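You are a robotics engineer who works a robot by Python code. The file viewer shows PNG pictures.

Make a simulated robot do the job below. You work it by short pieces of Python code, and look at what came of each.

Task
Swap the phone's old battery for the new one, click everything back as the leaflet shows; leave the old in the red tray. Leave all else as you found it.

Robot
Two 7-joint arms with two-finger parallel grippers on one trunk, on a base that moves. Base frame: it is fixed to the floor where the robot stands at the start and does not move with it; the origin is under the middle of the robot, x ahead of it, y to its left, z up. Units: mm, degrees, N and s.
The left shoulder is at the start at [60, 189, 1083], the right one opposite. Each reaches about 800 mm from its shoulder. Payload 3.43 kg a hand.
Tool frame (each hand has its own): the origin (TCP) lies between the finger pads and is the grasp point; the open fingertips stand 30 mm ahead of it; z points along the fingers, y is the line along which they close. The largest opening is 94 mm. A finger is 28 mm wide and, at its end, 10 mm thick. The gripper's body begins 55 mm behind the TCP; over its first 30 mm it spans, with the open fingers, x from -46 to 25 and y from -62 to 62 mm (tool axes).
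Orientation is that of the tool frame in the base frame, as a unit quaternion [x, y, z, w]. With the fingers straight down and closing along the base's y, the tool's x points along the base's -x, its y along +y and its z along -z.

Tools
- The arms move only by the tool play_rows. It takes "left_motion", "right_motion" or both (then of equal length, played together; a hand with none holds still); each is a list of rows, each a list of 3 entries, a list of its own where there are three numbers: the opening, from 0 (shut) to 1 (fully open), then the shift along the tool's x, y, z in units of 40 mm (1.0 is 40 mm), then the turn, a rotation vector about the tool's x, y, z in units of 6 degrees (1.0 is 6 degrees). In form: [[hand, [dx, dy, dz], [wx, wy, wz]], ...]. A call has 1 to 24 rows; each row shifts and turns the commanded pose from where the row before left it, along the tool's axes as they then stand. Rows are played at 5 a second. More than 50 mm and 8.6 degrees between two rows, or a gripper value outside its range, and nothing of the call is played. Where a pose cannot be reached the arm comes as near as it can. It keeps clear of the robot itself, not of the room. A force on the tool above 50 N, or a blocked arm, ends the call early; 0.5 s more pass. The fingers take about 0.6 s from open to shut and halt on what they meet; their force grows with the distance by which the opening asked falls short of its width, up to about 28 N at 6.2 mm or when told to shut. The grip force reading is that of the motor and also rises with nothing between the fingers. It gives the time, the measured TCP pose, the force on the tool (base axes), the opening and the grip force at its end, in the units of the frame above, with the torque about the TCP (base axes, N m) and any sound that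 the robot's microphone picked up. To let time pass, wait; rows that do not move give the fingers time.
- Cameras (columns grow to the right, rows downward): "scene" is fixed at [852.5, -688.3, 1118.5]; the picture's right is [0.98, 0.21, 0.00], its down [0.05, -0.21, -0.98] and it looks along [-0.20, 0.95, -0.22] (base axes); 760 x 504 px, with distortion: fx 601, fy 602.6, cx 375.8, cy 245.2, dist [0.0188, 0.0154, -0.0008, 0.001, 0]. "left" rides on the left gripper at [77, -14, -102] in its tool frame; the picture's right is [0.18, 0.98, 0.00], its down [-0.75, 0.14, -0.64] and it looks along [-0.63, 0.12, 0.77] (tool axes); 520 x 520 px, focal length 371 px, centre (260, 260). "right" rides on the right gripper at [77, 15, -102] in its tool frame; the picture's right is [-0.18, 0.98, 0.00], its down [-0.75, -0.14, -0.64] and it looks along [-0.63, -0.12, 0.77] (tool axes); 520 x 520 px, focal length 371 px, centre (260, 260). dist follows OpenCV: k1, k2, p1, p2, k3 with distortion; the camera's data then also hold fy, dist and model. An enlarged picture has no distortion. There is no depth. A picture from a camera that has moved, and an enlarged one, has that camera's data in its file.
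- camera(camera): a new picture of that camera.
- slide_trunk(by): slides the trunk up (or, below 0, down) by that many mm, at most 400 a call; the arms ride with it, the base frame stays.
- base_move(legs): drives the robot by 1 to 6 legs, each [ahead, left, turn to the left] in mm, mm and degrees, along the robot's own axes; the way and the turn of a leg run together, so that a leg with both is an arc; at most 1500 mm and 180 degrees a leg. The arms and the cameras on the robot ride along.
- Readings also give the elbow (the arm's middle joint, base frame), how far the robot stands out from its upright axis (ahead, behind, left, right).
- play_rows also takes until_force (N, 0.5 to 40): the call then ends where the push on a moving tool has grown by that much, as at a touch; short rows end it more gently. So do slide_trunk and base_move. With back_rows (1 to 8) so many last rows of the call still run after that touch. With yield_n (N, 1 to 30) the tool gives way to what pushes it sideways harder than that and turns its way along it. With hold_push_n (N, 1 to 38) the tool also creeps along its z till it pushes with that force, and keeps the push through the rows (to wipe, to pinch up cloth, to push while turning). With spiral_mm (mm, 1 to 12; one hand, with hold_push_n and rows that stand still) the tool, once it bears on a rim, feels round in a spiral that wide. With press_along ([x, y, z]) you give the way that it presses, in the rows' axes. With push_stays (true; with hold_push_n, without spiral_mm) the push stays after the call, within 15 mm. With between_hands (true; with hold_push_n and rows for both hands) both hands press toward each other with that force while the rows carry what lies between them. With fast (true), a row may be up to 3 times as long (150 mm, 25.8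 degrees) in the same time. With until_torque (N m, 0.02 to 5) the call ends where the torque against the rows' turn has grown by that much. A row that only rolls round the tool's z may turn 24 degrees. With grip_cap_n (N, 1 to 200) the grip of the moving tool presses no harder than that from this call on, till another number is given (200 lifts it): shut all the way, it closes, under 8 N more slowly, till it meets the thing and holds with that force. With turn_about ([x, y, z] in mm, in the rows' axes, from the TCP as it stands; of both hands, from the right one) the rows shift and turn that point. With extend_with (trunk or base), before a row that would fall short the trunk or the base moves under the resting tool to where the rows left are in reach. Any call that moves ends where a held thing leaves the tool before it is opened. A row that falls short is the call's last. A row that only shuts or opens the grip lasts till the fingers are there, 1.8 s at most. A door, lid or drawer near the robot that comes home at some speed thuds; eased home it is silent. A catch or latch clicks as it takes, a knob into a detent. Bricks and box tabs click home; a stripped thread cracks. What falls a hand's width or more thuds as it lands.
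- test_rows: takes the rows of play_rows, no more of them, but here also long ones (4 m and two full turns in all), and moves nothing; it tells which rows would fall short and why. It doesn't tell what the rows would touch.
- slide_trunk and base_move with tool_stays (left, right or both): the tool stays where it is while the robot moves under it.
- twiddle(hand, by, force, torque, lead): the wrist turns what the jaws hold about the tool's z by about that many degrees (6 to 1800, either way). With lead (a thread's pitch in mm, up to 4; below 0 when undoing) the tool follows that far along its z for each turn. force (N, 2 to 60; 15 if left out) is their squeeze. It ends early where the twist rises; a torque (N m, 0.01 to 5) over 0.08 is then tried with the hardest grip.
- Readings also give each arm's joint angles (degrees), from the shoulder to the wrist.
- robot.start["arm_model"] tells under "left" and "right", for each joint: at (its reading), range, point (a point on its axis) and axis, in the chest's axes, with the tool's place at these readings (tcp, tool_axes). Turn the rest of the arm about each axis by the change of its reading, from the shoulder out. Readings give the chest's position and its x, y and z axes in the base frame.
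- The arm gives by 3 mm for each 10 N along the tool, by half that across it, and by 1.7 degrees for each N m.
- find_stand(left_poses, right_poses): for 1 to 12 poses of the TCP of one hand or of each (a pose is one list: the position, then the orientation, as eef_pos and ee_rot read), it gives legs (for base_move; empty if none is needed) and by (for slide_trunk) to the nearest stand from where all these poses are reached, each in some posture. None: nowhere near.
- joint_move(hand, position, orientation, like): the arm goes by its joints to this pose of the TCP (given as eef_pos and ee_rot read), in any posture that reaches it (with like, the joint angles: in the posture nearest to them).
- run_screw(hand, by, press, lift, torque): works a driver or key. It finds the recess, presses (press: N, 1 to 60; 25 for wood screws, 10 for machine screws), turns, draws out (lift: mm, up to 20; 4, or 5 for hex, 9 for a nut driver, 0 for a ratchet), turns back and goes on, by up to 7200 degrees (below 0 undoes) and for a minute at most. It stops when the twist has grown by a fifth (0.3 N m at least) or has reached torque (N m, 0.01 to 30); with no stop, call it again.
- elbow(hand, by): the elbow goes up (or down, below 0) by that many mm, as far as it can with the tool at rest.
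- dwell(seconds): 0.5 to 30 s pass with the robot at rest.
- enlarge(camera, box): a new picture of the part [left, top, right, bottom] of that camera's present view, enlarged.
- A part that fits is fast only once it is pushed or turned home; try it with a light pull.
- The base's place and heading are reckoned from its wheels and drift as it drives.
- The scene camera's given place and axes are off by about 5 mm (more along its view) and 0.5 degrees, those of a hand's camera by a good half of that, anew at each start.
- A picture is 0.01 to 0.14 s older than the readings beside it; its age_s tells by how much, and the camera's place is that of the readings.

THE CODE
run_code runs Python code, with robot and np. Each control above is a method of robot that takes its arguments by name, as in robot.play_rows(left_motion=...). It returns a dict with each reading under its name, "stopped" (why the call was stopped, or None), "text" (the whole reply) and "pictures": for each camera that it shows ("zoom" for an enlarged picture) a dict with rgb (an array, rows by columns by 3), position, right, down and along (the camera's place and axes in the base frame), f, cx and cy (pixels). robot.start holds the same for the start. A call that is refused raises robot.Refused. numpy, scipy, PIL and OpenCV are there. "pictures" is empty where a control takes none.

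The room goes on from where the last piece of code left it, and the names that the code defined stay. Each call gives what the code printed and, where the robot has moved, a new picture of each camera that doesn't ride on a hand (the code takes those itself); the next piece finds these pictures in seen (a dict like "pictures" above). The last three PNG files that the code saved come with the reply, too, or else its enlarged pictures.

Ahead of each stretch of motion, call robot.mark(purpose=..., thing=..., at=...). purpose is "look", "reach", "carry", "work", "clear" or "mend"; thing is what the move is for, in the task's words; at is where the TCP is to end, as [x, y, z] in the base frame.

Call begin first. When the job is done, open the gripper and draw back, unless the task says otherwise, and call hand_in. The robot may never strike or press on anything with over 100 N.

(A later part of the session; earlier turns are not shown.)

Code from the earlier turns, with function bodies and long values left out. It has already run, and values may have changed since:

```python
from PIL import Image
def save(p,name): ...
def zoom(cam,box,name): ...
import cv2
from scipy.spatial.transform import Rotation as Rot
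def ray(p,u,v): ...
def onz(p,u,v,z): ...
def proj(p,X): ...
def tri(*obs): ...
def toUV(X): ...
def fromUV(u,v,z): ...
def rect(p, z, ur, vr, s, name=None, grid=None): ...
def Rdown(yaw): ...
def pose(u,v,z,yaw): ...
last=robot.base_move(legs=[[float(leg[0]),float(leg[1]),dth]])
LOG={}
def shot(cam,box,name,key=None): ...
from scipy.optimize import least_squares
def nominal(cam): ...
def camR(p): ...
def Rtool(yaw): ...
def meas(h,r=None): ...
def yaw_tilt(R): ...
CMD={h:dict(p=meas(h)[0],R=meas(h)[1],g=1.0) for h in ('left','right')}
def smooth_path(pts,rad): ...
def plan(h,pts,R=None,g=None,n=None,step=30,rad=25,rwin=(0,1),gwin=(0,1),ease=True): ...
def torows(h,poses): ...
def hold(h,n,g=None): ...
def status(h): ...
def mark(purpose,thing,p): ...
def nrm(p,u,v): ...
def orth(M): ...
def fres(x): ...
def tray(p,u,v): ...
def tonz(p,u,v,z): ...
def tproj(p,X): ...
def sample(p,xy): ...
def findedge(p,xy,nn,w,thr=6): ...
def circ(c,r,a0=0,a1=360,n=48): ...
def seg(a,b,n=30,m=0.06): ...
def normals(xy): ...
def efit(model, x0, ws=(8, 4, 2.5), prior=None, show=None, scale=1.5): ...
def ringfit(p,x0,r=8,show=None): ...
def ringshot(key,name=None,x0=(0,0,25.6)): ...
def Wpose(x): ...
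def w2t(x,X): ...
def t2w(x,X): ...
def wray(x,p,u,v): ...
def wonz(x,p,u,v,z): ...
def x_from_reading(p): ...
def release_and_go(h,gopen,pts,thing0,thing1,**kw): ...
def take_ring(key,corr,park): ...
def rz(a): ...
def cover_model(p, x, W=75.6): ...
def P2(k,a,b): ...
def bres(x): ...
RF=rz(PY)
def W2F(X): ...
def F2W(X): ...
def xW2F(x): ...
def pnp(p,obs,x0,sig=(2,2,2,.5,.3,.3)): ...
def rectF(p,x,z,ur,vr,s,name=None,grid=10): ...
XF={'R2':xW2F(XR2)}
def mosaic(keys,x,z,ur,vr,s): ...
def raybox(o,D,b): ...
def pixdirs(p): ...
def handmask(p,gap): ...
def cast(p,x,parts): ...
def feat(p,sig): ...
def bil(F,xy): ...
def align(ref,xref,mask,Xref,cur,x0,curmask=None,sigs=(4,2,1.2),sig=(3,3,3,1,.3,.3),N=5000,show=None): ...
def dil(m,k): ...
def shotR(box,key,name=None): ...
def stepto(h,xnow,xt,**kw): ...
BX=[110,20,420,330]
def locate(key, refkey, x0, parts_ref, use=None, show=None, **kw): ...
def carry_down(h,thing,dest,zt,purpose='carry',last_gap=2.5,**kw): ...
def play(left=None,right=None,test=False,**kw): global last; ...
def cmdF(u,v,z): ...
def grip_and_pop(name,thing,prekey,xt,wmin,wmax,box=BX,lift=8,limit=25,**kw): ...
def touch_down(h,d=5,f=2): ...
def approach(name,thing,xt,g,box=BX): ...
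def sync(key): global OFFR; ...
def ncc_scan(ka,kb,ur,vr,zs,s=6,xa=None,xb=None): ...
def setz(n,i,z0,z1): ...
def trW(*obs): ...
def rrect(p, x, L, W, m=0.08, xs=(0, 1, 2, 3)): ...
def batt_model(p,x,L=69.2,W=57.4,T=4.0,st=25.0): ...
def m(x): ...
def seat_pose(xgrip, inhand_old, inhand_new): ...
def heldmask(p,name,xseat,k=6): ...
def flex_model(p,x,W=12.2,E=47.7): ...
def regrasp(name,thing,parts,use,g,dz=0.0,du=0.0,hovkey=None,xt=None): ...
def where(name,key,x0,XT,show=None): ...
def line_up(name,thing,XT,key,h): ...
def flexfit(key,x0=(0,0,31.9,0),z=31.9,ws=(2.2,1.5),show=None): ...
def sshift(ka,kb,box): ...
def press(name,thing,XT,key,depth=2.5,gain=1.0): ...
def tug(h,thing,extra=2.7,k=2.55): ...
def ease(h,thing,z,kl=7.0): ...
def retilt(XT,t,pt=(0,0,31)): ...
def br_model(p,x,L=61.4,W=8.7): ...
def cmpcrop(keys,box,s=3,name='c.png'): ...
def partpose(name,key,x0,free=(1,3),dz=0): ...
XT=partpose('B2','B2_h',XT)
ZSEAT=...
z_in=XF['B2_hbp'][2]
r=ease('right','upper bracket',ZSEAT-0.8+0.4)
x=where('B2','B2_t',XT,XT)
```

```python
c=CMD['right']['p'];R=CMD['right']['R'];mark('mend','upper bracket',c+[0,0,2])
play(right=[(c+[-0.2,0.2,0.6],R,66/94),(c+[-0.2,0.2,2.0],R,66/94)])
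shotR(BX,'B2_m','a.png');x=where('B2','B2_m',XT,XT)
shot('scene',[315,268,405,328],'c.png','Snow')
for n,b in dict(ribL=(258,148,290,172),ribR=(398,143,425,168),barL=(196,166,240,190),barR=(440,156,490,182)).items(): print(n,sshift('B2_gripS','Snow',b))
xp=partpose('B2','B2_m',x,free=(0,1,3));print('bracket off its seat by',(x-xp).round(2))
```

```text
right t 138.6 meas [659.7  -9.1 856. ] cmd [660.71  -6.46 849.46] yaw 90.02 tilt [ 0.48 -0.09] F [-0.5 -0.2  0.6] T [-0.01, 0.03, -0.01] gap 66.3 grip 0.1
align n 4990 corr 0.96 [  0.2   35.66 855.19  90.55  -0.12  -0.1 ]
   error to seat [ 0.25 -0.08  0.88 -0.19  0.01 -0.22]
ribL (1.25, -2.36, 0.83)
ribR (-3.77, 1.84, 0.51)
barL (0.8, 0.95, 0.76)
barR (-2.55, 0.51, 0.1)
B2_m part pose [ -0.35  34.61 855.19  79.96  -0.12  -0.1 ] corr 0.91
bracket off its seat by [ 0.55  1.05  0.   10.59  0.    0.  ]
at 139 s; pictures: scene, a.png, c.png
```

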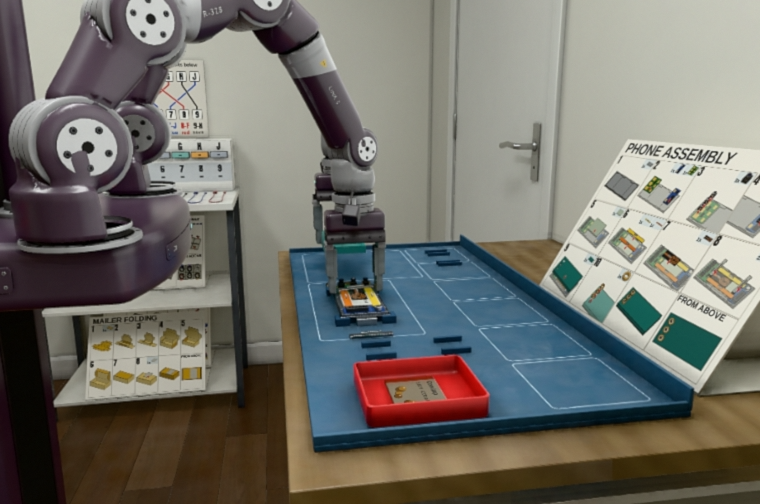

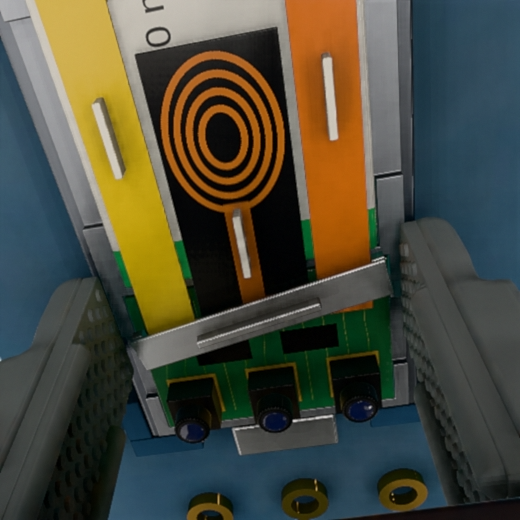

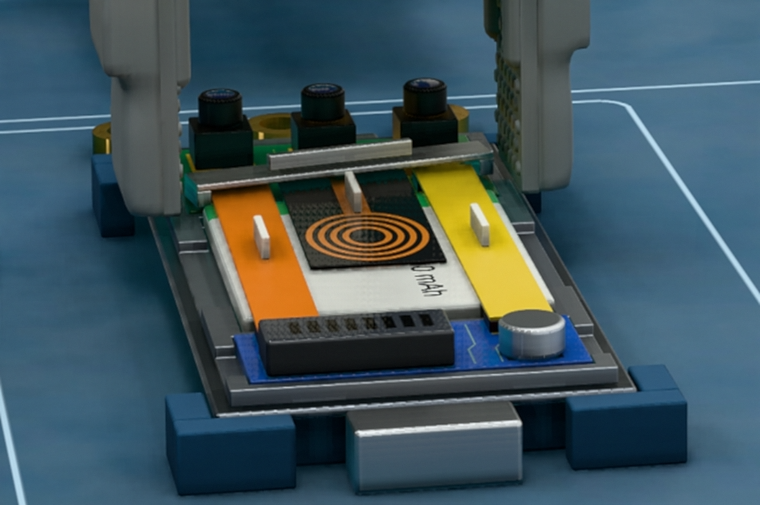

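```python
shotR([170,150,370,260],'B2_mz');XF['B2_mz']=XF['B2_m'];shot('scene',[330,278,380,311],None,'Sm')
a=cv2.resize(LOG['B2_mz']['rgb'][100:400],None,fx=2.5,fy=2.5,interpolation=cv2.INTER_CUBIC);Image.fromarray(a).save('a.png')
b=cv2.resize(LOG['Sm']['rgb'][:300],None,fx=2,fy=2,interpolation=cv2.INTER_CUBIC);Image.fromarray(b).save('b.png')
for fr in ((0,1,3),(0,1,2,3),(0,1,2,3,5)):
    x0=XF['B2_m'].copy();x0[:2]=[-0.35,34.61];x0[3]=79.96;xp=partpose('B2','B2_m',x0,free=fr)
    C=w2t(xp,np.array([[0,36.8,830.85],[-15,36.8,830.85],[15,36.8,830.85]]));print(t2w(XF['B2_m'],C).round(2).tolist())
```

```text
B2_m part pose [ -0.35  34.61 855.19  79.96  -0.12  -0.1 ] corr 0.91
[[0.13, 37.87, 830.85], [-14.62, 35.11, 830.86], [14.87, 40.62, 830.84]]
B2_m part pose [ -0.03  35.43 853.78  79.97  -0.12  -0.1 ] corr 0.92
[[-0.03, 37.01, 832.25], [-14.77, 34.25, 832.26], [14.72, 39.76, 832.24]]
B2_m part pose [  0.95  35.43 853.76  81.07  -0.12   1.79] corr 0.91
[[-0.22, 36.97, 832.25], [-15.01, 34.5, 831.76], [14.57, 39.44, 832.74]]
at 139 s; pictures: a.png, b.png
```

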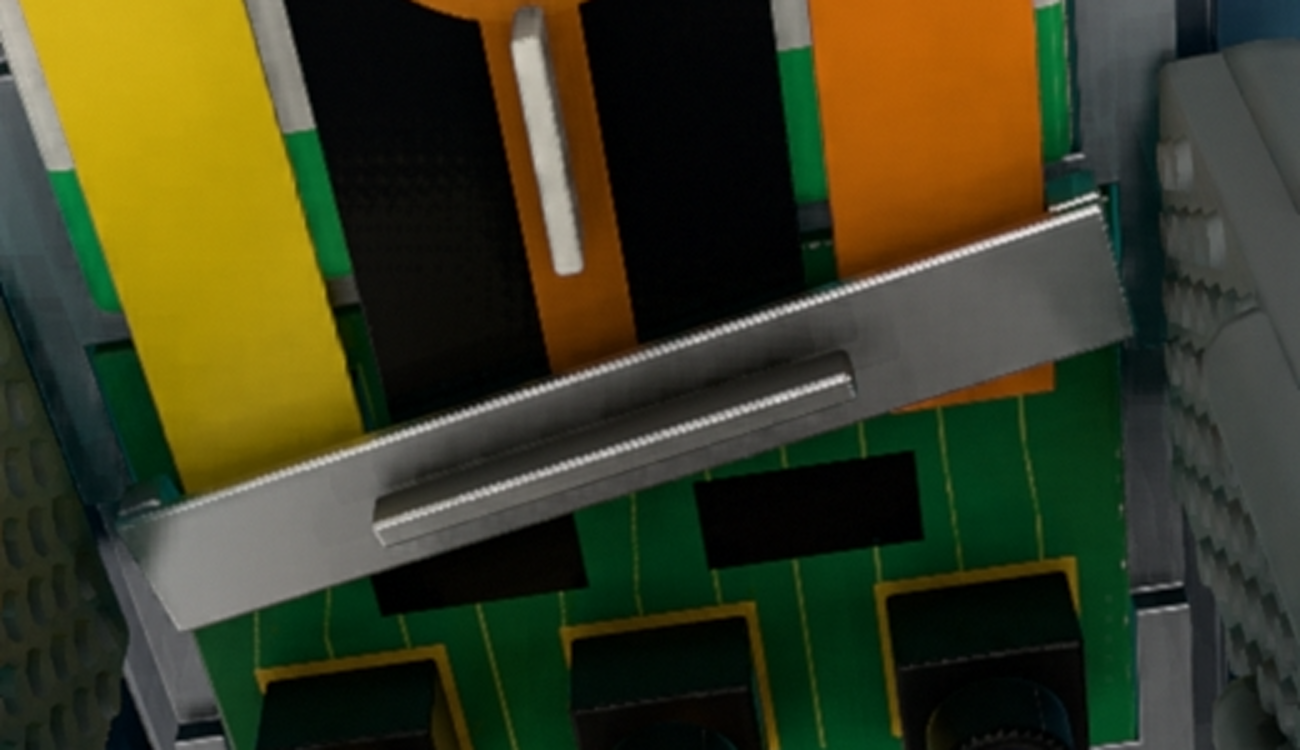

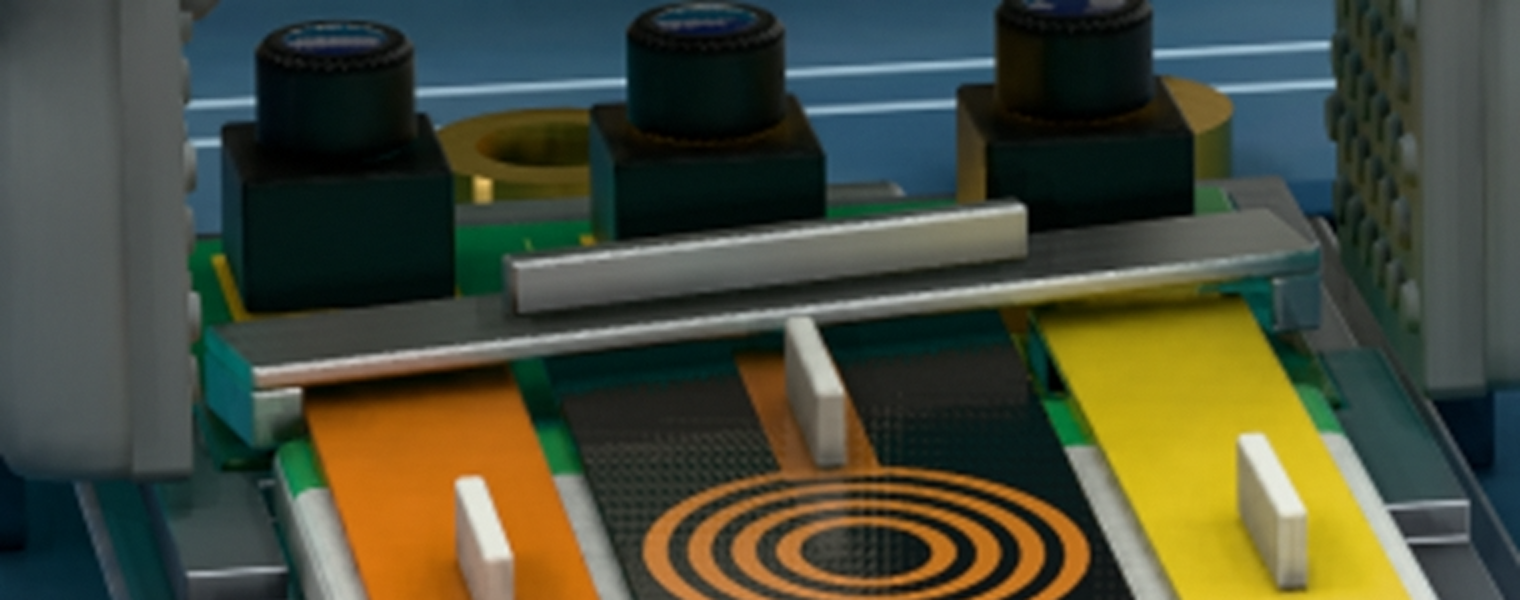

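```python
def trF(*obs):
    A=np.zeros((3,3));b=np.zeros(3);R=[]
    for k,u,v in obs:
        p_=LOG[k]
        if p_['cam']=='scene': o,d=tray(p_,u,v);o=W2F(o);d=d@RF
        else: o,d=wray(XF[k],p_,u,v)
        R.append((o,d));M=np.eye(3)-np.outer(d,d);A+=M;b+=M@o
    X=np.linalg.solve(A,b);return X.round(2),[round(float(np.linalg.norm(np.cross(X-o,d))),2) for o,d in R]
hp=lambda u,v:('B2_mz',u/2.5,v/2.5+100);sp=lambda u,v:('Sm',u/2,v/2)
print('rib -u',trF(hp(852,385),sp(511,256)),'rib +u',trF(hp(380,533),sp(1022,204)))
print('plate',trF(hp(1101,208),sp(253,369)),trF(hp(1132,335),sp(208,327)),trF(hp(116,528),sp(1319,247)),trF(hp(180,630),sp(1269,209)))
print('coil tab',trF(hp(527,40),sp(831,388)),trF(hp(568,272),sp(798,318)))
```

```text
rib -u (array([-14.51,  34.21, 832.55]), [0.07, 0.07]) rib +u (array([ 14.51,  39.75, 832.23]), [0.08, 0.08])
plate (array([-29.45,  27.4 , 829.05]), [0.06, 0.06]) (array([-30.96,  35.87, 828.95]), [0.01, 0.01]) (array([ 31.01,  38.57, 829.2 ]), [0.03, 0.03]) (array([ 29.47,  46.94, 828.99]), [0.06, 0.06])
coil tab (array([  0.02,  11.46, 831.1 ]), [0.03, 0.03]) (array([  0.23,  25.27, 830.86]), [0.09, 0.09])
at 139 s; pictures: none, as the robot has not moved
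```

```python
x=XF['B2_m'];xt=np.array([0.65,33.6,860.4,100.5,x[4],x[5]]);tp,tR=stepto('right',x,xt)
c=CMD['right']['p'];R=CMD['right']['R'];rv=(R.inv()*tR).as_rotvec();Ri=lambda a:R*Rot.from_rotvec(rv*a)
mark('mend','upper bracket',tp)
play(right=[(np.r_[(c[:2]+tp[:2])/2,tp[2]+2.0],R,66/94),(tp+[0,0,2.5],Ri(0.5),56/94),(tp+[0,0,2.0],Ri(1),44/94),(tp+[0,0,1.0],Ri(1),36/94),(tp,Ri(1),36/94)])
shotR(BX,'B2_m2','a.png')
XF['B2_m2']=locate('B2_m2','B2_m',xt,['B2','coil','orange','yellow','batt'],show='b.png',use=['static','coil','orange','yellow','batt'])
shot('scene',[330,278,380,311],'c.png','Sm2');
```

```text
right t 140.1 meas [658.9  -9.7 862.4] cmd [661.15  -8.53 854.67] yaw 100.10 tilt [ 0.22 -0.27] F [-0.2 -0.  -0.2] T [-0.01, -0.02, 0.03] gap 35.8 grip 0.1
align n 4184 corr 0.88 [ -0.05  34.22 861.08 100.62  -0.15   0.16]
at 140 s; pictures: scene, a.png, b.png, c.png
```

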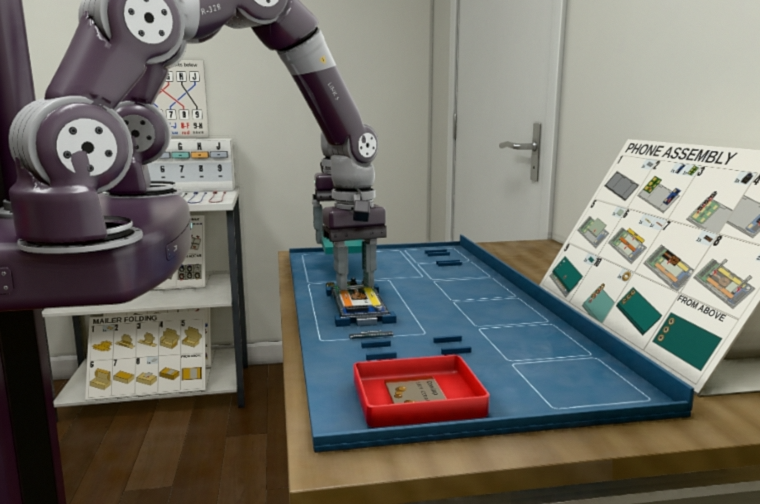

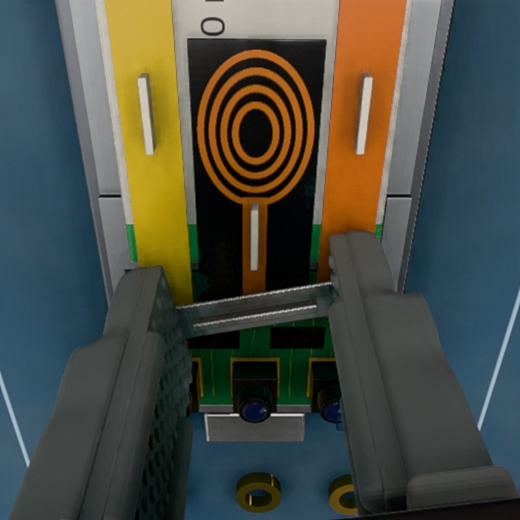

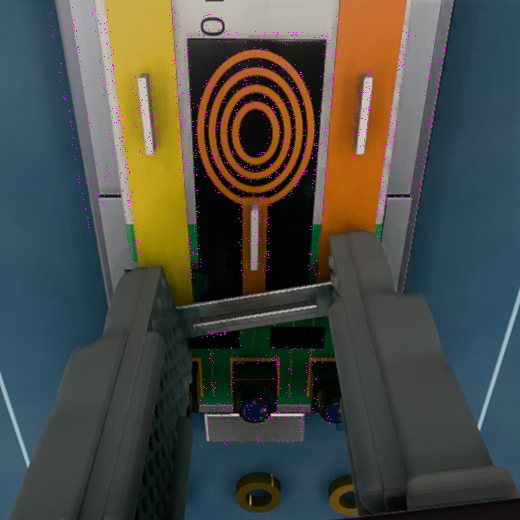

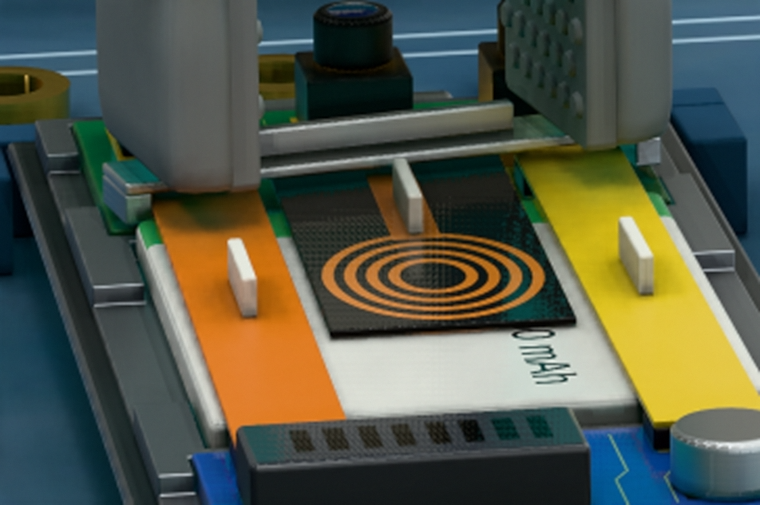

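```python
x=XF['B2_m2'];xt=np.array([0.45,34.1,859.6,x[3],x[4],x[5]]);tp,tR=stepto('right',x,xt)
play(right=[(tp,tR,33/94)])
shotR(BX,'B2_m3');x=XF['B2_m3']=locate('B2_m3','B2_m2',xt,['B2','coil','orange','yellow','batt'],use=['static','coil','orange','yellow','batt'])
if 858.7<x[2]<860.1:
    play(right=hold('right',1,0.0),grip_cap_n=12)
    shotR(BX,'B2_m4','a.png');x=XF['B2_m4']=locate('B2_m4','B2_m2',xt,['B2','coil','orange','yellow','batt'],use=['static','coil','orange','yellow','batt'])
shot('scene',[330,278,380,311],'c.png','Sm3');
```

```text
right t 140.7 meas [660.5  -9.7 859.1] cmd [661.65  -8.65 853.19] yaw 100.10 tilt [ 0.14 -0.18] F [0.5 0.5 0.6] T [0.02, -0.04, 0.0] gap 32.9 grip 0.1
align n 4792 corr 0.99 [  0.42  33.88 859.47 100.65  -0.2    0.21]
right t 141.6 meas [660.7 -10.2 859.3] cmd [661.65  -8.65 853.19] yaw 100.10 tilt [ 0.06 -0.25] F [-0.5  0.3 -0.9] T [-0.03, -0.01, 0.01] gap 29.3 grip 10.3
  > left_mean force: [-0.24, 0.16, -0.27]
  > right_mean force: [0.16, 0.07, 0.87]
align n 4709 corr 0.98 [  0.66  33.44 859.71 100.64  -0.28   0.26]
at 142 s; pictures: scene, a.png, c.png
```

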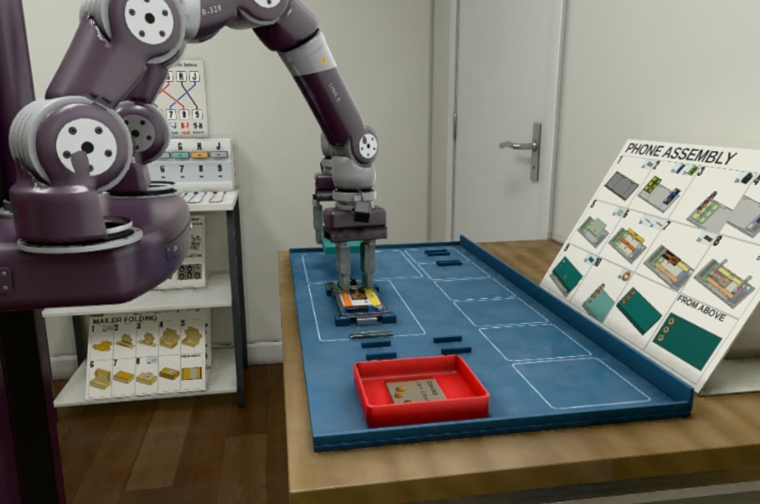

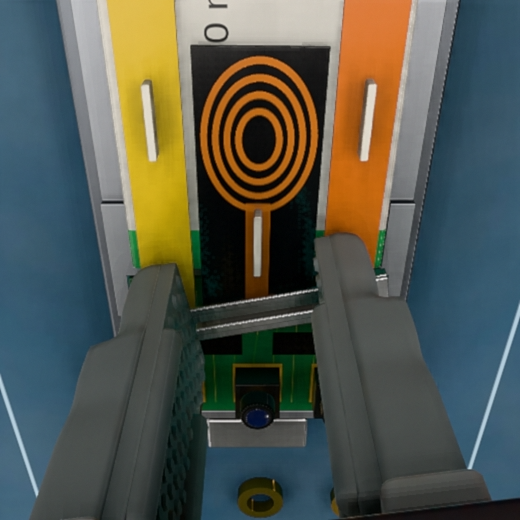

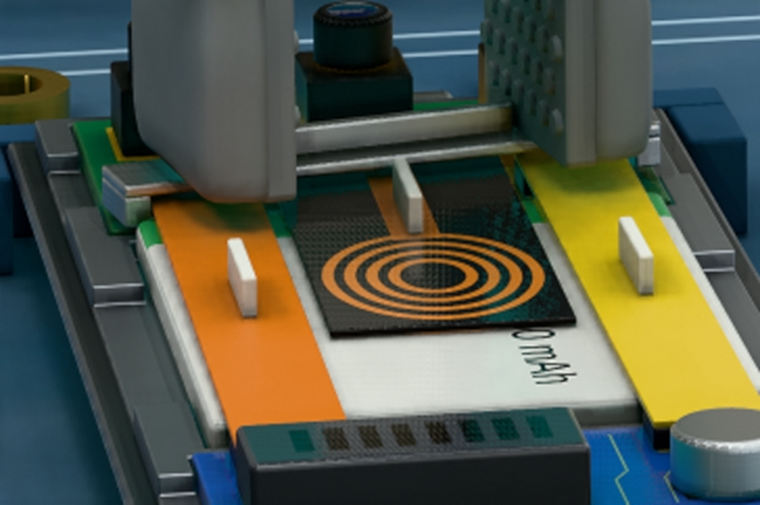

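```python
def partpose(name,key,x0,free=(1,3),dz=0,umax=26):
    ref=LOG[name+'_grip'];cur=LOG[key];Xr,lab=cast(ref,XF[name+'_grip'],[name]);m=(lab==1)&(Xr[...,2]>827.7)&(np.abs(Xr[...,0])<umax)
    m=cv2.erode(m.astype('uint8'),np.ones((3,3)))>0;ii,jj=np.nonzero(m);X=Xr[ii,jj];x=np.array(x0,float);x[2]+=dz;free=list(free)
    for sg in (2.5,1.3):
        T=feat(ref,sg)[ii,jj];Fc=feat(cur,sg)
        def f(d):
            y=x.copy();y[free]+=d;return (bil(Fc,tproj(cur,w2t(y,X)))-T).ravel()
        s=least_squares(f,np.zeros(len(free)),loss='cauchy',f_scale=0.5);x[free]+=s.x
    print(key,'part pose',x.round(2),'corr %.2f'%np.corrcoef(bil(Fc,tproj(cur,w2t(x,X))).ravel(),T.ravel())[0,1]);return x
XT=partpose('B2','B2_m4',[0,33.2,858.6,90.05,-0.15,0.2],umax=11)
x=XF['B2_m4'];xt=XT+[0,0,3.0,0,0,0];tp,tR=stepto('right',x,xt)
c=CMD['right']['p'];R=CMD['right']['R'];rv=(R.inv()*tR).as_rotvec();Ri=lambda a:R*Rot.from_rotvec(rv*a)
mark('mend','upper bracket',tp)
play(right=[(c+[0,0,3.0],R,0.0),((c+tp)/2+[0,0,4.0],Ri(.5),0.0),(tp+[0,0,2.5],Ri(1),0.0),(tp+[0,0,1.0],Ri(1),0.0),(tp,Ri(1),0.0)])
shotR(BX,'B2_m5','a.png');XT=partpose('B2','B2_m5',XT,umax=11);x=where('B2','B2_m5',xt,XT)
shot('scene',[330,278,380,311],'c.png','Sm4');
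```

```text
B2_m4 part pose [  0.    33.51 858.6   90.17  -0.15   0.2 ] corr 0.97
right t 142.8 meas [658.9 -10.4 863.4] cmd [660.99  -8.57 855.08] yaw 89.76 tilt [ 0.19 -0.29] F [0.5 0.2 0.6] T [0.02, 0.03, 0.01] gap 29.3 grip 10.4
B2_m5 part pose [  0.    33.51 858.6   90.11  -0.15   0.2 ] corr 0.95
align n 4161 corr 0.96 [  0.13  32.79 862.27  90.31  -0.3    0.11]
   error to seat [ 0.13 -0.73  3.67  0.2  -0.15 -0.09]
at 143 s; pictures: scene, a.png, c.png
```

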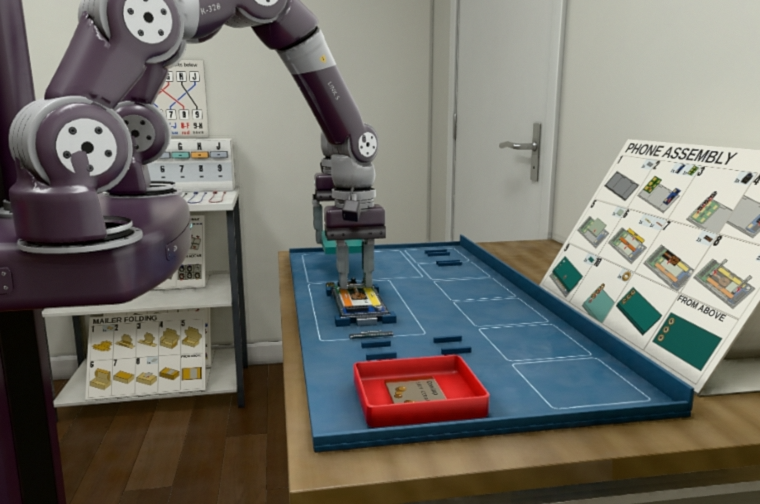

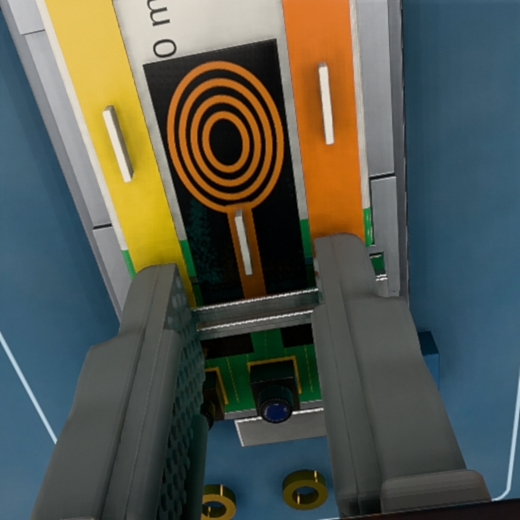

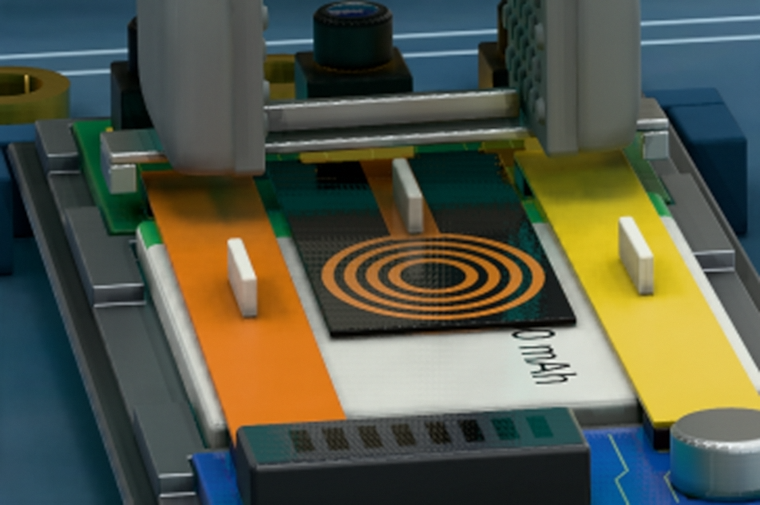

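```python
ZSEAT=CMD['right']['p'][2]-(x[2]-XT[2]);XT[3]=x[3]
r=press('B2','upper bracket',XT,'B2_m5',3.2)
shot('scene',[315,268,405,328],None,'Snow')
for n,b in dict(rib=(300,146,345,185),rib2=(365,146,390,182),barL=(186,166,203,196),barR=(486,158,500,190)).items(): print(n,sshift('B1_upS','Snow',b),sshift('S6','Snow',b))
shot('scene',[330,278,380,311],'a.png','Sm5');
```

```text
right t 143.7 meas [659.7  -9.8 858.3] cmd [660.87  -7.84 848.21] yaw 89.86 tilt [ 0.22 -0.13] F [-4.  -0.5 13.6] T [-0.01, 0.15, 0.0] gap 29.3 grip 10.1
  > heard: snap
align n 4162 corr 0.96 [  0.06  33.55 858.4   90.39  -0.17   0.03]
   error to seat [ 0.06  0.04 -0.2   0.08 -0.02 -0.17]
rib (0.67, 0.61, 0.95) (0.54, 0.57, 0.95)
rib2 (0.45, 0.3, 0.97) (0.34, 0.25, 0.98)
barL (0.12, -2.11, 0.34) (-0.04, 0.38, 0.5)
barR (-0.12, -0.29, 0.9) (-0.06, -0.31, 0.9)
at 144 s; pictures: scene, b.png, c.png, a.png
```

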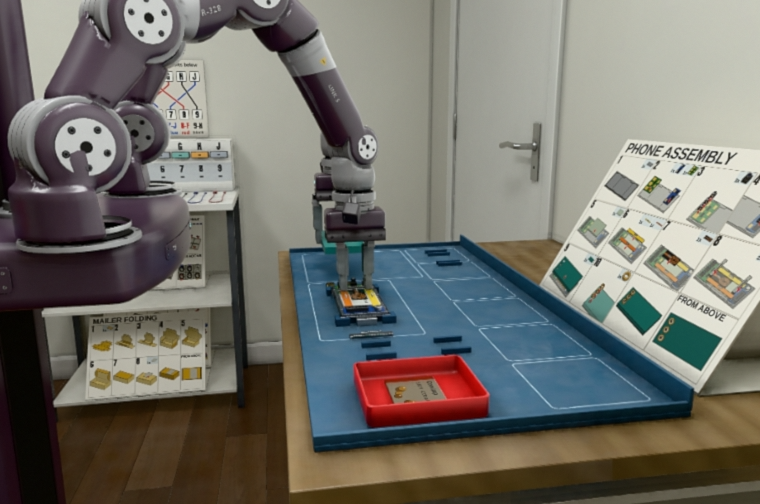

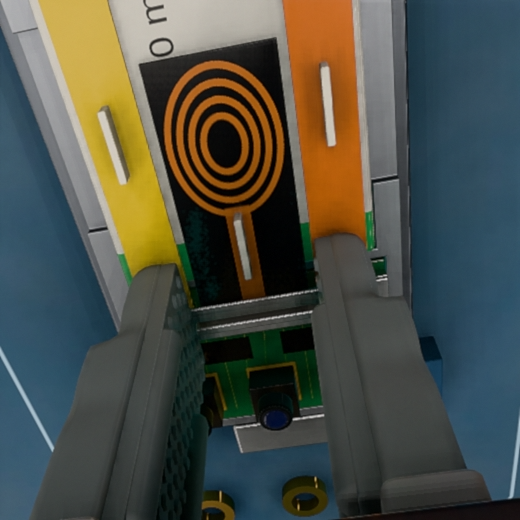

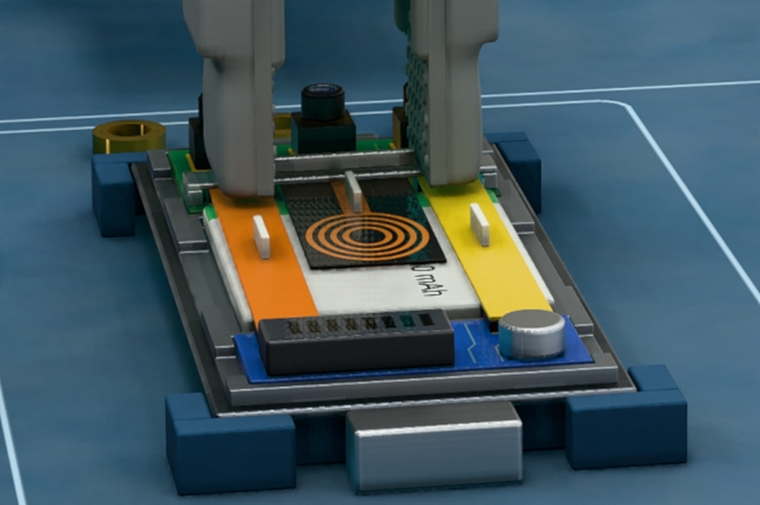

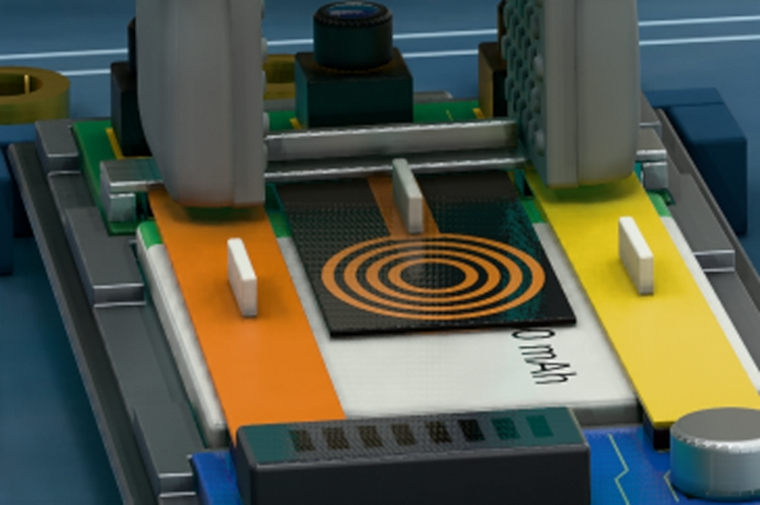

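```python
z_in=XF['B2_m5p'][2]
r=ease('right','upper bracket',ZSEAT+0.3)
shotR(BX,'B2_t');x=where('B2','B2_t',XT,XT)
if 'pop' not in r['text'] and x[2]-z_in<0.4:
    INSIDE=['batt','yellow','orange','coil','B2']
    mark('clear','upper bracket',CMD['right']['p']);r=play(right=hold('right',1,38/94))
    xf=XF['B1_free'];OFFR=np.array([2.0,1.0,-7.0]);XB=xf+[-0.8,8.4,4.5,0,0,0]
    carry_down('right','lower bracket',cmdF(XB[0],XB[1],XB[2]+7),863,purpose='reach',last_gap=0,rad=10,R=Rot.from_euler('z',-0.45,degrees=True)*CMD['right']['R'])
    p=shotR(BX,'B1_re','a.png')
    XF['B1_re']=locate('B1_re','B1_free',XB+[0,0,7,0,0,0],['pB1','newb'],use=['static','pB1'],show='b.png');print(XB.round(2))
    shot('scene',[315,268,405,328],'c.png','Snow')
    for n,b in dict(rib=(300,146,345,185),rib2=(365,146,390,182),barL=(186,166,203,196),barR=(486,158,500,190)).items(): print(n,sshift('S6','Snow',b))
```

```text
right t 144.4 meas [659.6  -9.8 858.4] cmd [660.31  -7.91 851.71] yaw 89.76 tilt [ 0.29 -0.22] F [ 0.8  1.2 -0.5] T [-0.04, -0.04, 0.01] gap 29.3 grip 9.8
align n 4163 corr 0.96 [  0.08  33.6  858.42  90.34  -0.24   0.08]
   error to seat [ 0.08  0.08 -0.18  0.03 -0.09 -0.12]
right t 145.0 meas [659.1 -10.  858.5] cmd [660.31  -7.91 851.71] yaw 89.76 tilt [ 0.13 -0.19] F [ 0.7 -0.5  0.4] T [0.01, 0.0, -0.01] gap 38.5 grip 0.1
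  > left_mean force: [-0.14, 0.12, -0.24]
  > right_mean force: [0.43, 0.59, -0.05]
right t 147.4 meas [ 659.8 -169.7  851.2] cmd [ 659.68 -166.69  843.23] yaw 89.51 tilt [0.1  0.06] F [ 0.9  0.5 -0.5] T [-0.02, 0.02, 0.01] gap 38.5 grip 0.0
align n 3245 corr 0.94 [   1.7  -126.16  849.39   89.79    0.35   -0.22]
[   0.21 -124.29  843.23   89.67   -0.15    0.1 ]
rib (6.3, 2.04, 0.05)
rib2 (0.37, -0.39, 0.49)
barL (-1.29, -0.17, 0.56)
barR (0.03, -0.13, 0.96)
at 147 s; pictures: scene, a.png, b.png, c.png
```

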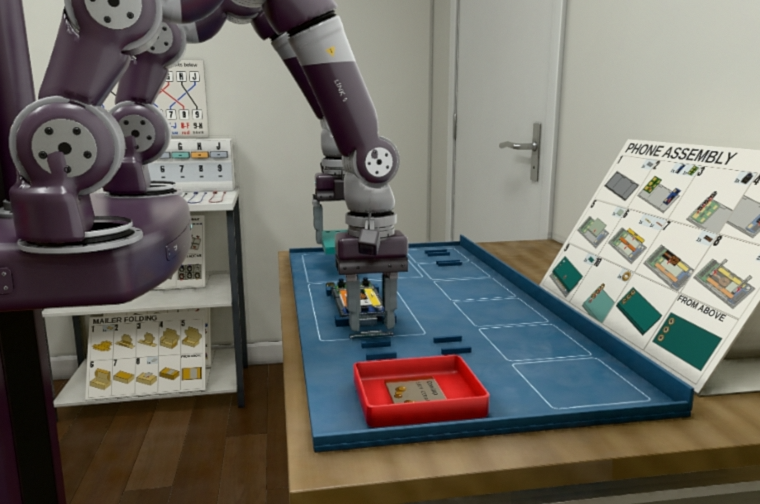

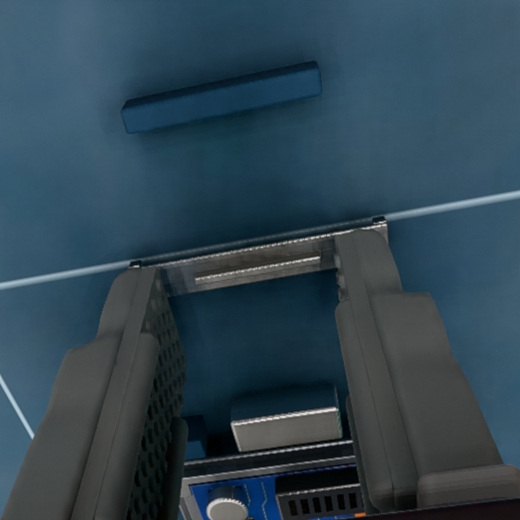

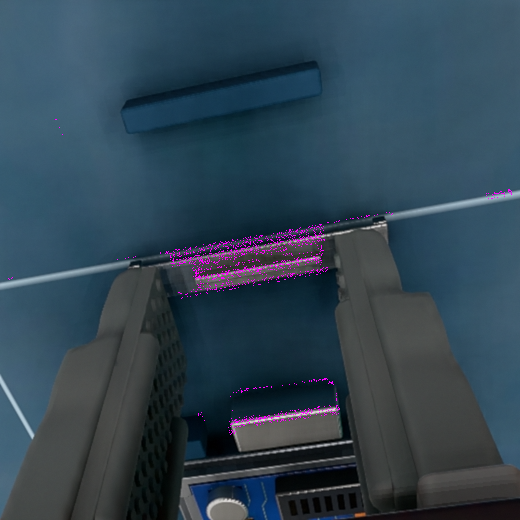

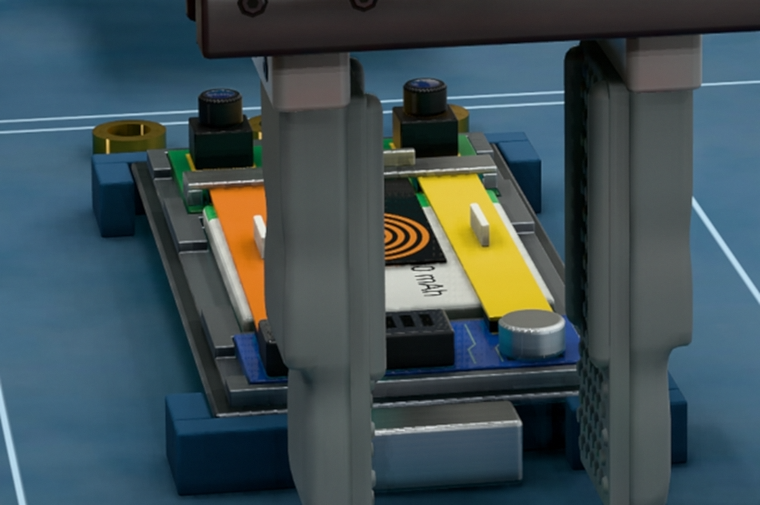

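```python
g=XF['B1_grip'];x=XF['B1_re']
xp=partpose('B1','B1_re',[1.5,-44.5,864.7,90.3,x[4]*0,0],free=(0,1,2,3),umax=16.5)
want=np.array([0,-42.9,858.5,90.1])
d=want-xp[:4];print(d.round(2))
c=CMD['right']['p'];tp=c+RF@(d[:3]*[0.8,0.8,1]+[0,0,0.5]);tR=Rot.from_euler('z',d[3],degrees=True)*CMD['right']['R']
mark('reach','lower bracket',tp);play(right=plan('right',[tp],R=tR,g=34.5/94,n=3))
shotR(BX,'B1_re2','a.png');xp=partpose('B1','B1_re2',[0,-42.9,859,90.1,0,0],free=(0,1,2,3),umax=15.8)
XF['B1_re2']=locate('B1_re2','B1_free',XB,['pB1','newb'],use=['static','pB1']);print(XB.round(2))
shot('scene',[340,310,400,350],'c.png');
```

```text
B1_re part pose [  0.53 -44.88 866.    89.91   0.     0.  ] corr 0.89
[-0.53  1.98 -7.5   0.19]
right t 148.7 meas [ 657.2 -166.4  842.8] cmd [ 659.27 -165.1   836.23] yaw 89.51 tilt [ 0.22 -0.13] F [ 0.   0.5 -0.5] T [0.02, 0.0, 0.0] gap 34.4 grip 0.2
B1_re2 part pose [  0.09 -40.69 857.52  90.     0.     0.  ] corr 0.91
align n 3018 corr 0.93 [   0.21 -122.76  842.91   89.95   -0.03    0.  ]
[   0.21 -124.29  843.23   89.67   -0.15    0.1 ]
at 149 s; pictures: scene, a.png, c.png
```

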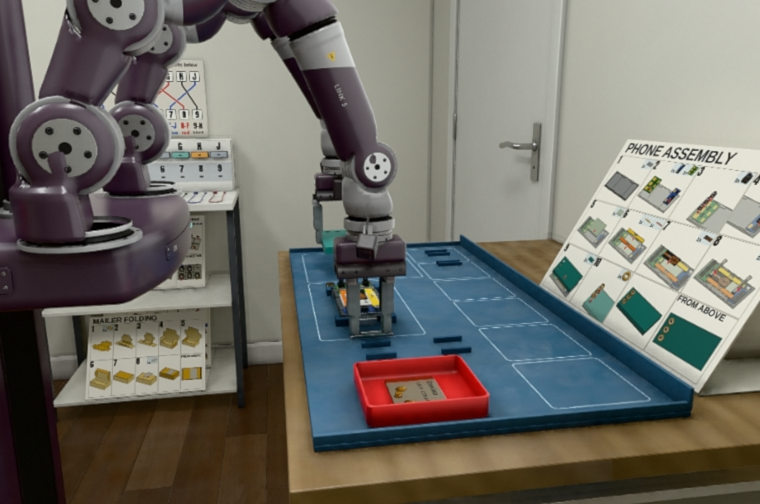

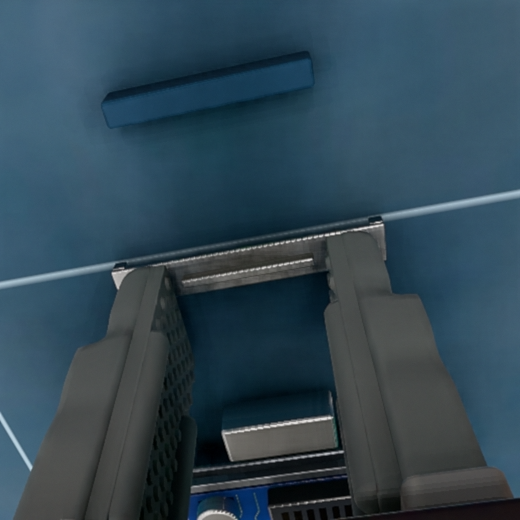

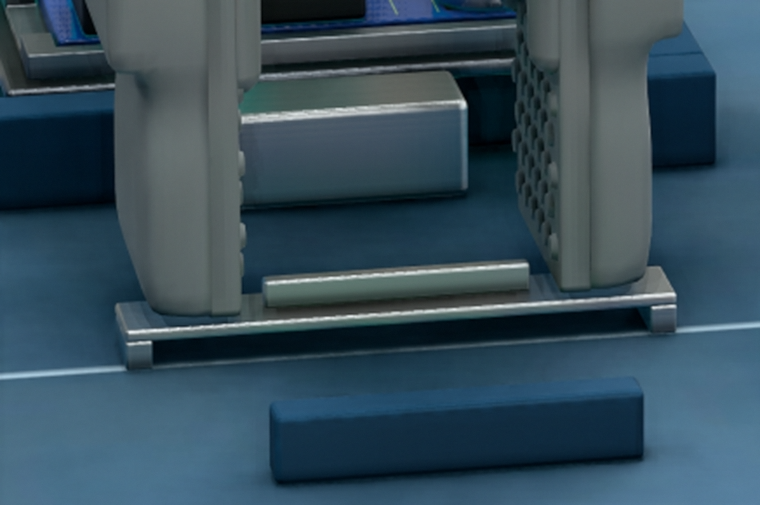

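```python
c=CMD['right']['p'];R=CMD['right']['R']
play(right=[(c+[0,-1.6,0.15],R,34.5/94)])
shotR(BX,'B1_re2b');x=XF['B1_re2b']=locate('B1_re2b','B1_free',XB,['pB1','newb'],use=['static','pB1'])
play(right=hold('right',1,0.0))
shotR(BX,'B1_re3','a.png');x=XF['B1_re3']=locate('B1_re3','B1_free',XB,['pB1','newb'],use=['static'])
zz=x[2]-XF['B1_free'][2]+XF['B1_grip'][2]
XT=partpose('B1','B1_re3',[0,-42.5,zz,90.0,0,0],umax=11)
shot('scene',[340,310,400,350],'c.png');
```

```text
right t 149.2 meas [ 656.8 -168.   843.8] cmd [ 659.27 -166.7   836.38] yaw 89.51 tilt [ 0.22 -0.13] F [ 0.9 -0.9  0.5] T [0.03, 0.02, -0.02] gap 34.4 grip 0.2
align n 2938 corr 0.94 [  -0.23 -123.31  843.22   89.88    0.09   -0.21]
right t 150.0 meas [ 657.2 -168.3  843.5] cmd [ 659.27 -166.7   836.38] yaw 89.44 tilt [ 0.03 -0.25] F [ 0.9  0.3 -0.1] T [0.0, 0.02, 0.02] gap 29.5 grip 10.3
  > left_mean force: [-0.42, 0.02, -0.29]
  > right_mean force: [-0.23, 0.2, 0.36]
align n 1817 corr 0.95 [   1.74 -123.73  840.44   90.36    2.44    1.1 ]
B1_re3 part pose [  0.   -40.95 855.74  89.98   0.     0.  ] corr 0.92
at 150 s; pictures: scene, a.png, c.png
```

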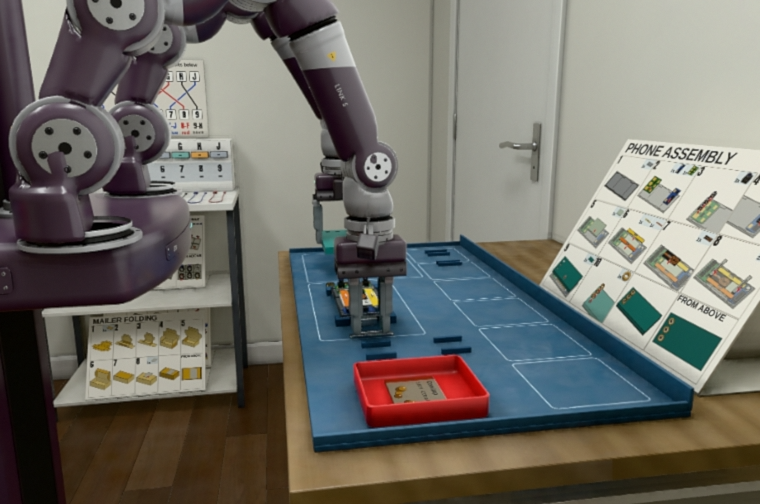

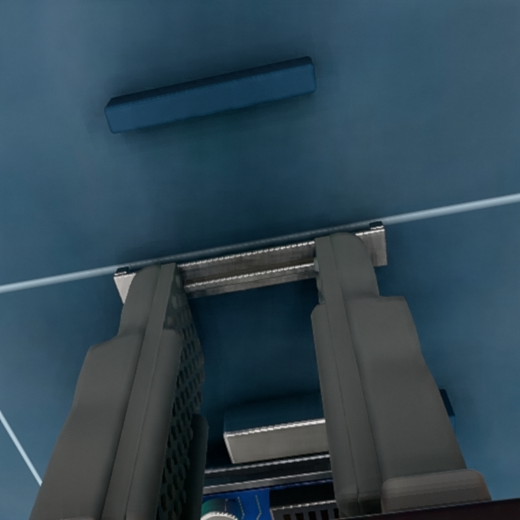

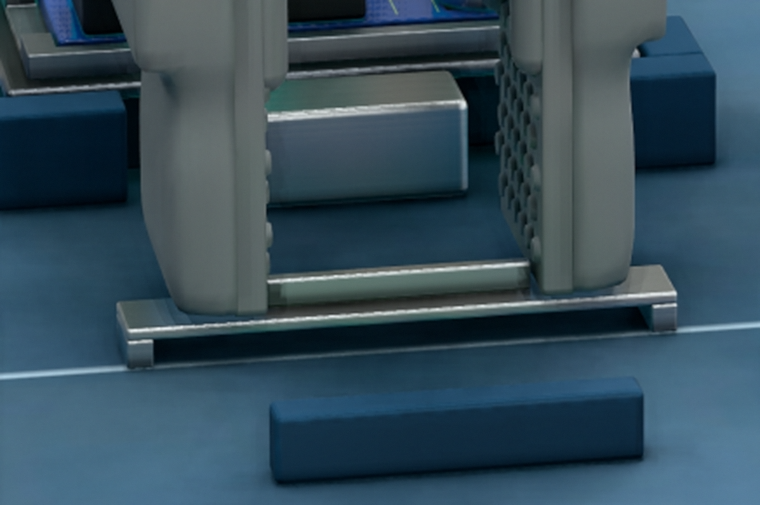

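```python
XT=partpose('B1','B1_re3',[0,-42.5,858.5,90.0,0,0],umax=11)
OFFR=np.array([1.8,0.9,-7.0])
carry_down('right','lower bracket',cmdF(XT[0],XT[1]+0.3,XT[2]+5),864,last_gap=0,rad=8)
shotR(BX,'B1_h','a.png');XT=partpose('B1','B1_h',XT,umax=11);x=where('B1','B1_h',XT+[0,0,5,0,0,0],XT,show='b.png')
shot('scene',[315,268,405,328],'c.png');
```

```text
B1_re3 part pose [  0.   -42.36 858.5   89.97   0.     0.  ] corr 0.93
right t 151.9 meas [658.7 -83.7 865.3] cmd [659.92 -84.56 856.5 ] yaw 89.44 tilt [ 0.03 -0.25] F [ 0.6 -0.3  0. ] T [-0.02, 0.01, 0.02] gap 29.4 grip 10.0
B1_h part pose [  0.   -42.34 858.5   90.09   0.     0.  ] corr 0.83
align n 4604 corr 0.94 [ -0.84 -41.84 862.37  89.87   0.09  -0.18]
   error to seat [-0.84  0.5   3.87 -0.21  0.09 -0.18]
at 152 s; pictures: scene, a.png, b.png, c.png
```

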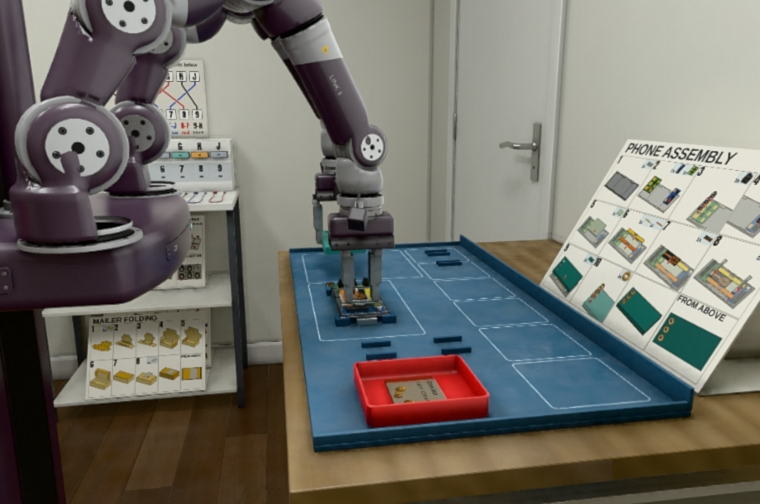

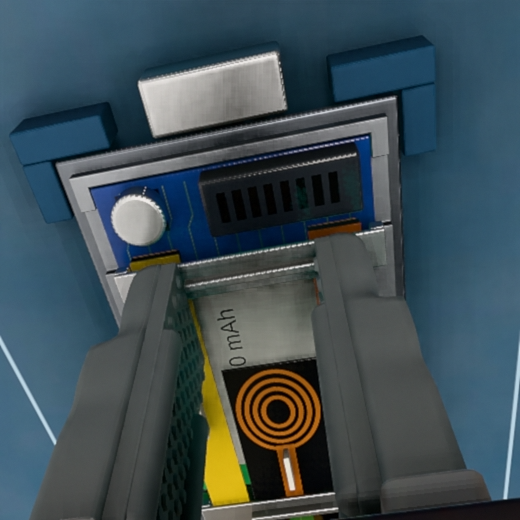

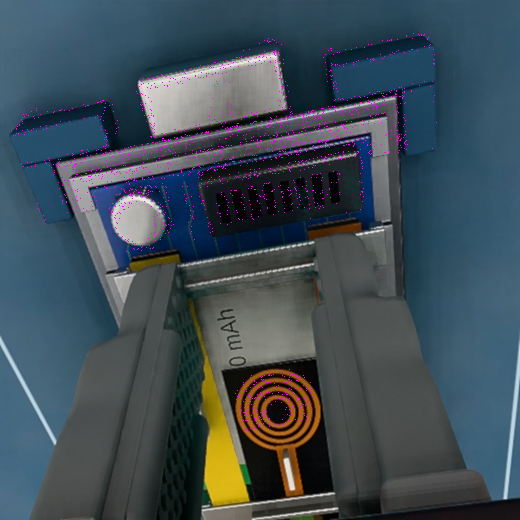

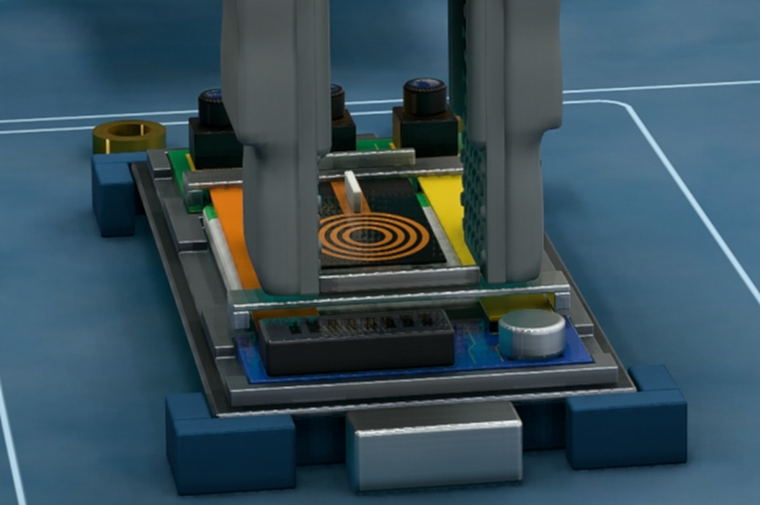

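```python
XT[0]=0.15
x=line_up('B1','lower bracket',XT,'B1_h',2.8)
if np.abs((x-XT)[:2]).max()<0.9:
    ZSEAT=CMD['right']['p'][2]-(x[2]-XT[2]);XT[3]=x[3] if abs(x[3]-XT[3])<0.35 else XT[3]
    r=press('B1','lower bracket',XT,'B1_hb',3.2,gain=0.8)
```

```text
right t 152.6 meas [658.3 -85.7 862.7] cmd [660.91 -85.07 855.43] yaw 89.44 tilt [-0.03 -0.16] F [-0.4  0.1  0.3] T [-0.01, -0.02, -0.01] gap 29.4 grip 10.5
align n 4598 corr 0.95 [ -0.3  -42.62 861.66  89.87   0.08  -0.13]
   error to seat [-0.45 -0.28  3.16 -0.22  0.08 -0.13]
right t 153.4 meas [658.7 -86.6 859.2] cmd [661.27 -84.85 849.08] yaw 89.44 tilt [ 0.03 -0.25] F [-0.9 -0.2  6.9] T [-0.07, 0.0, -0.01] gap 29.5 grip 10.8
  > heard: snap
align n 4568 corr 0.96 [  0.22 -42.52 858.6   89.81   0.    -0.14]
   error to seat [ 0.07 -0.18  0.1  -0.05  0.   -0.14]
at 153 s; pictures: scene, a.png, b.png, c.png
```

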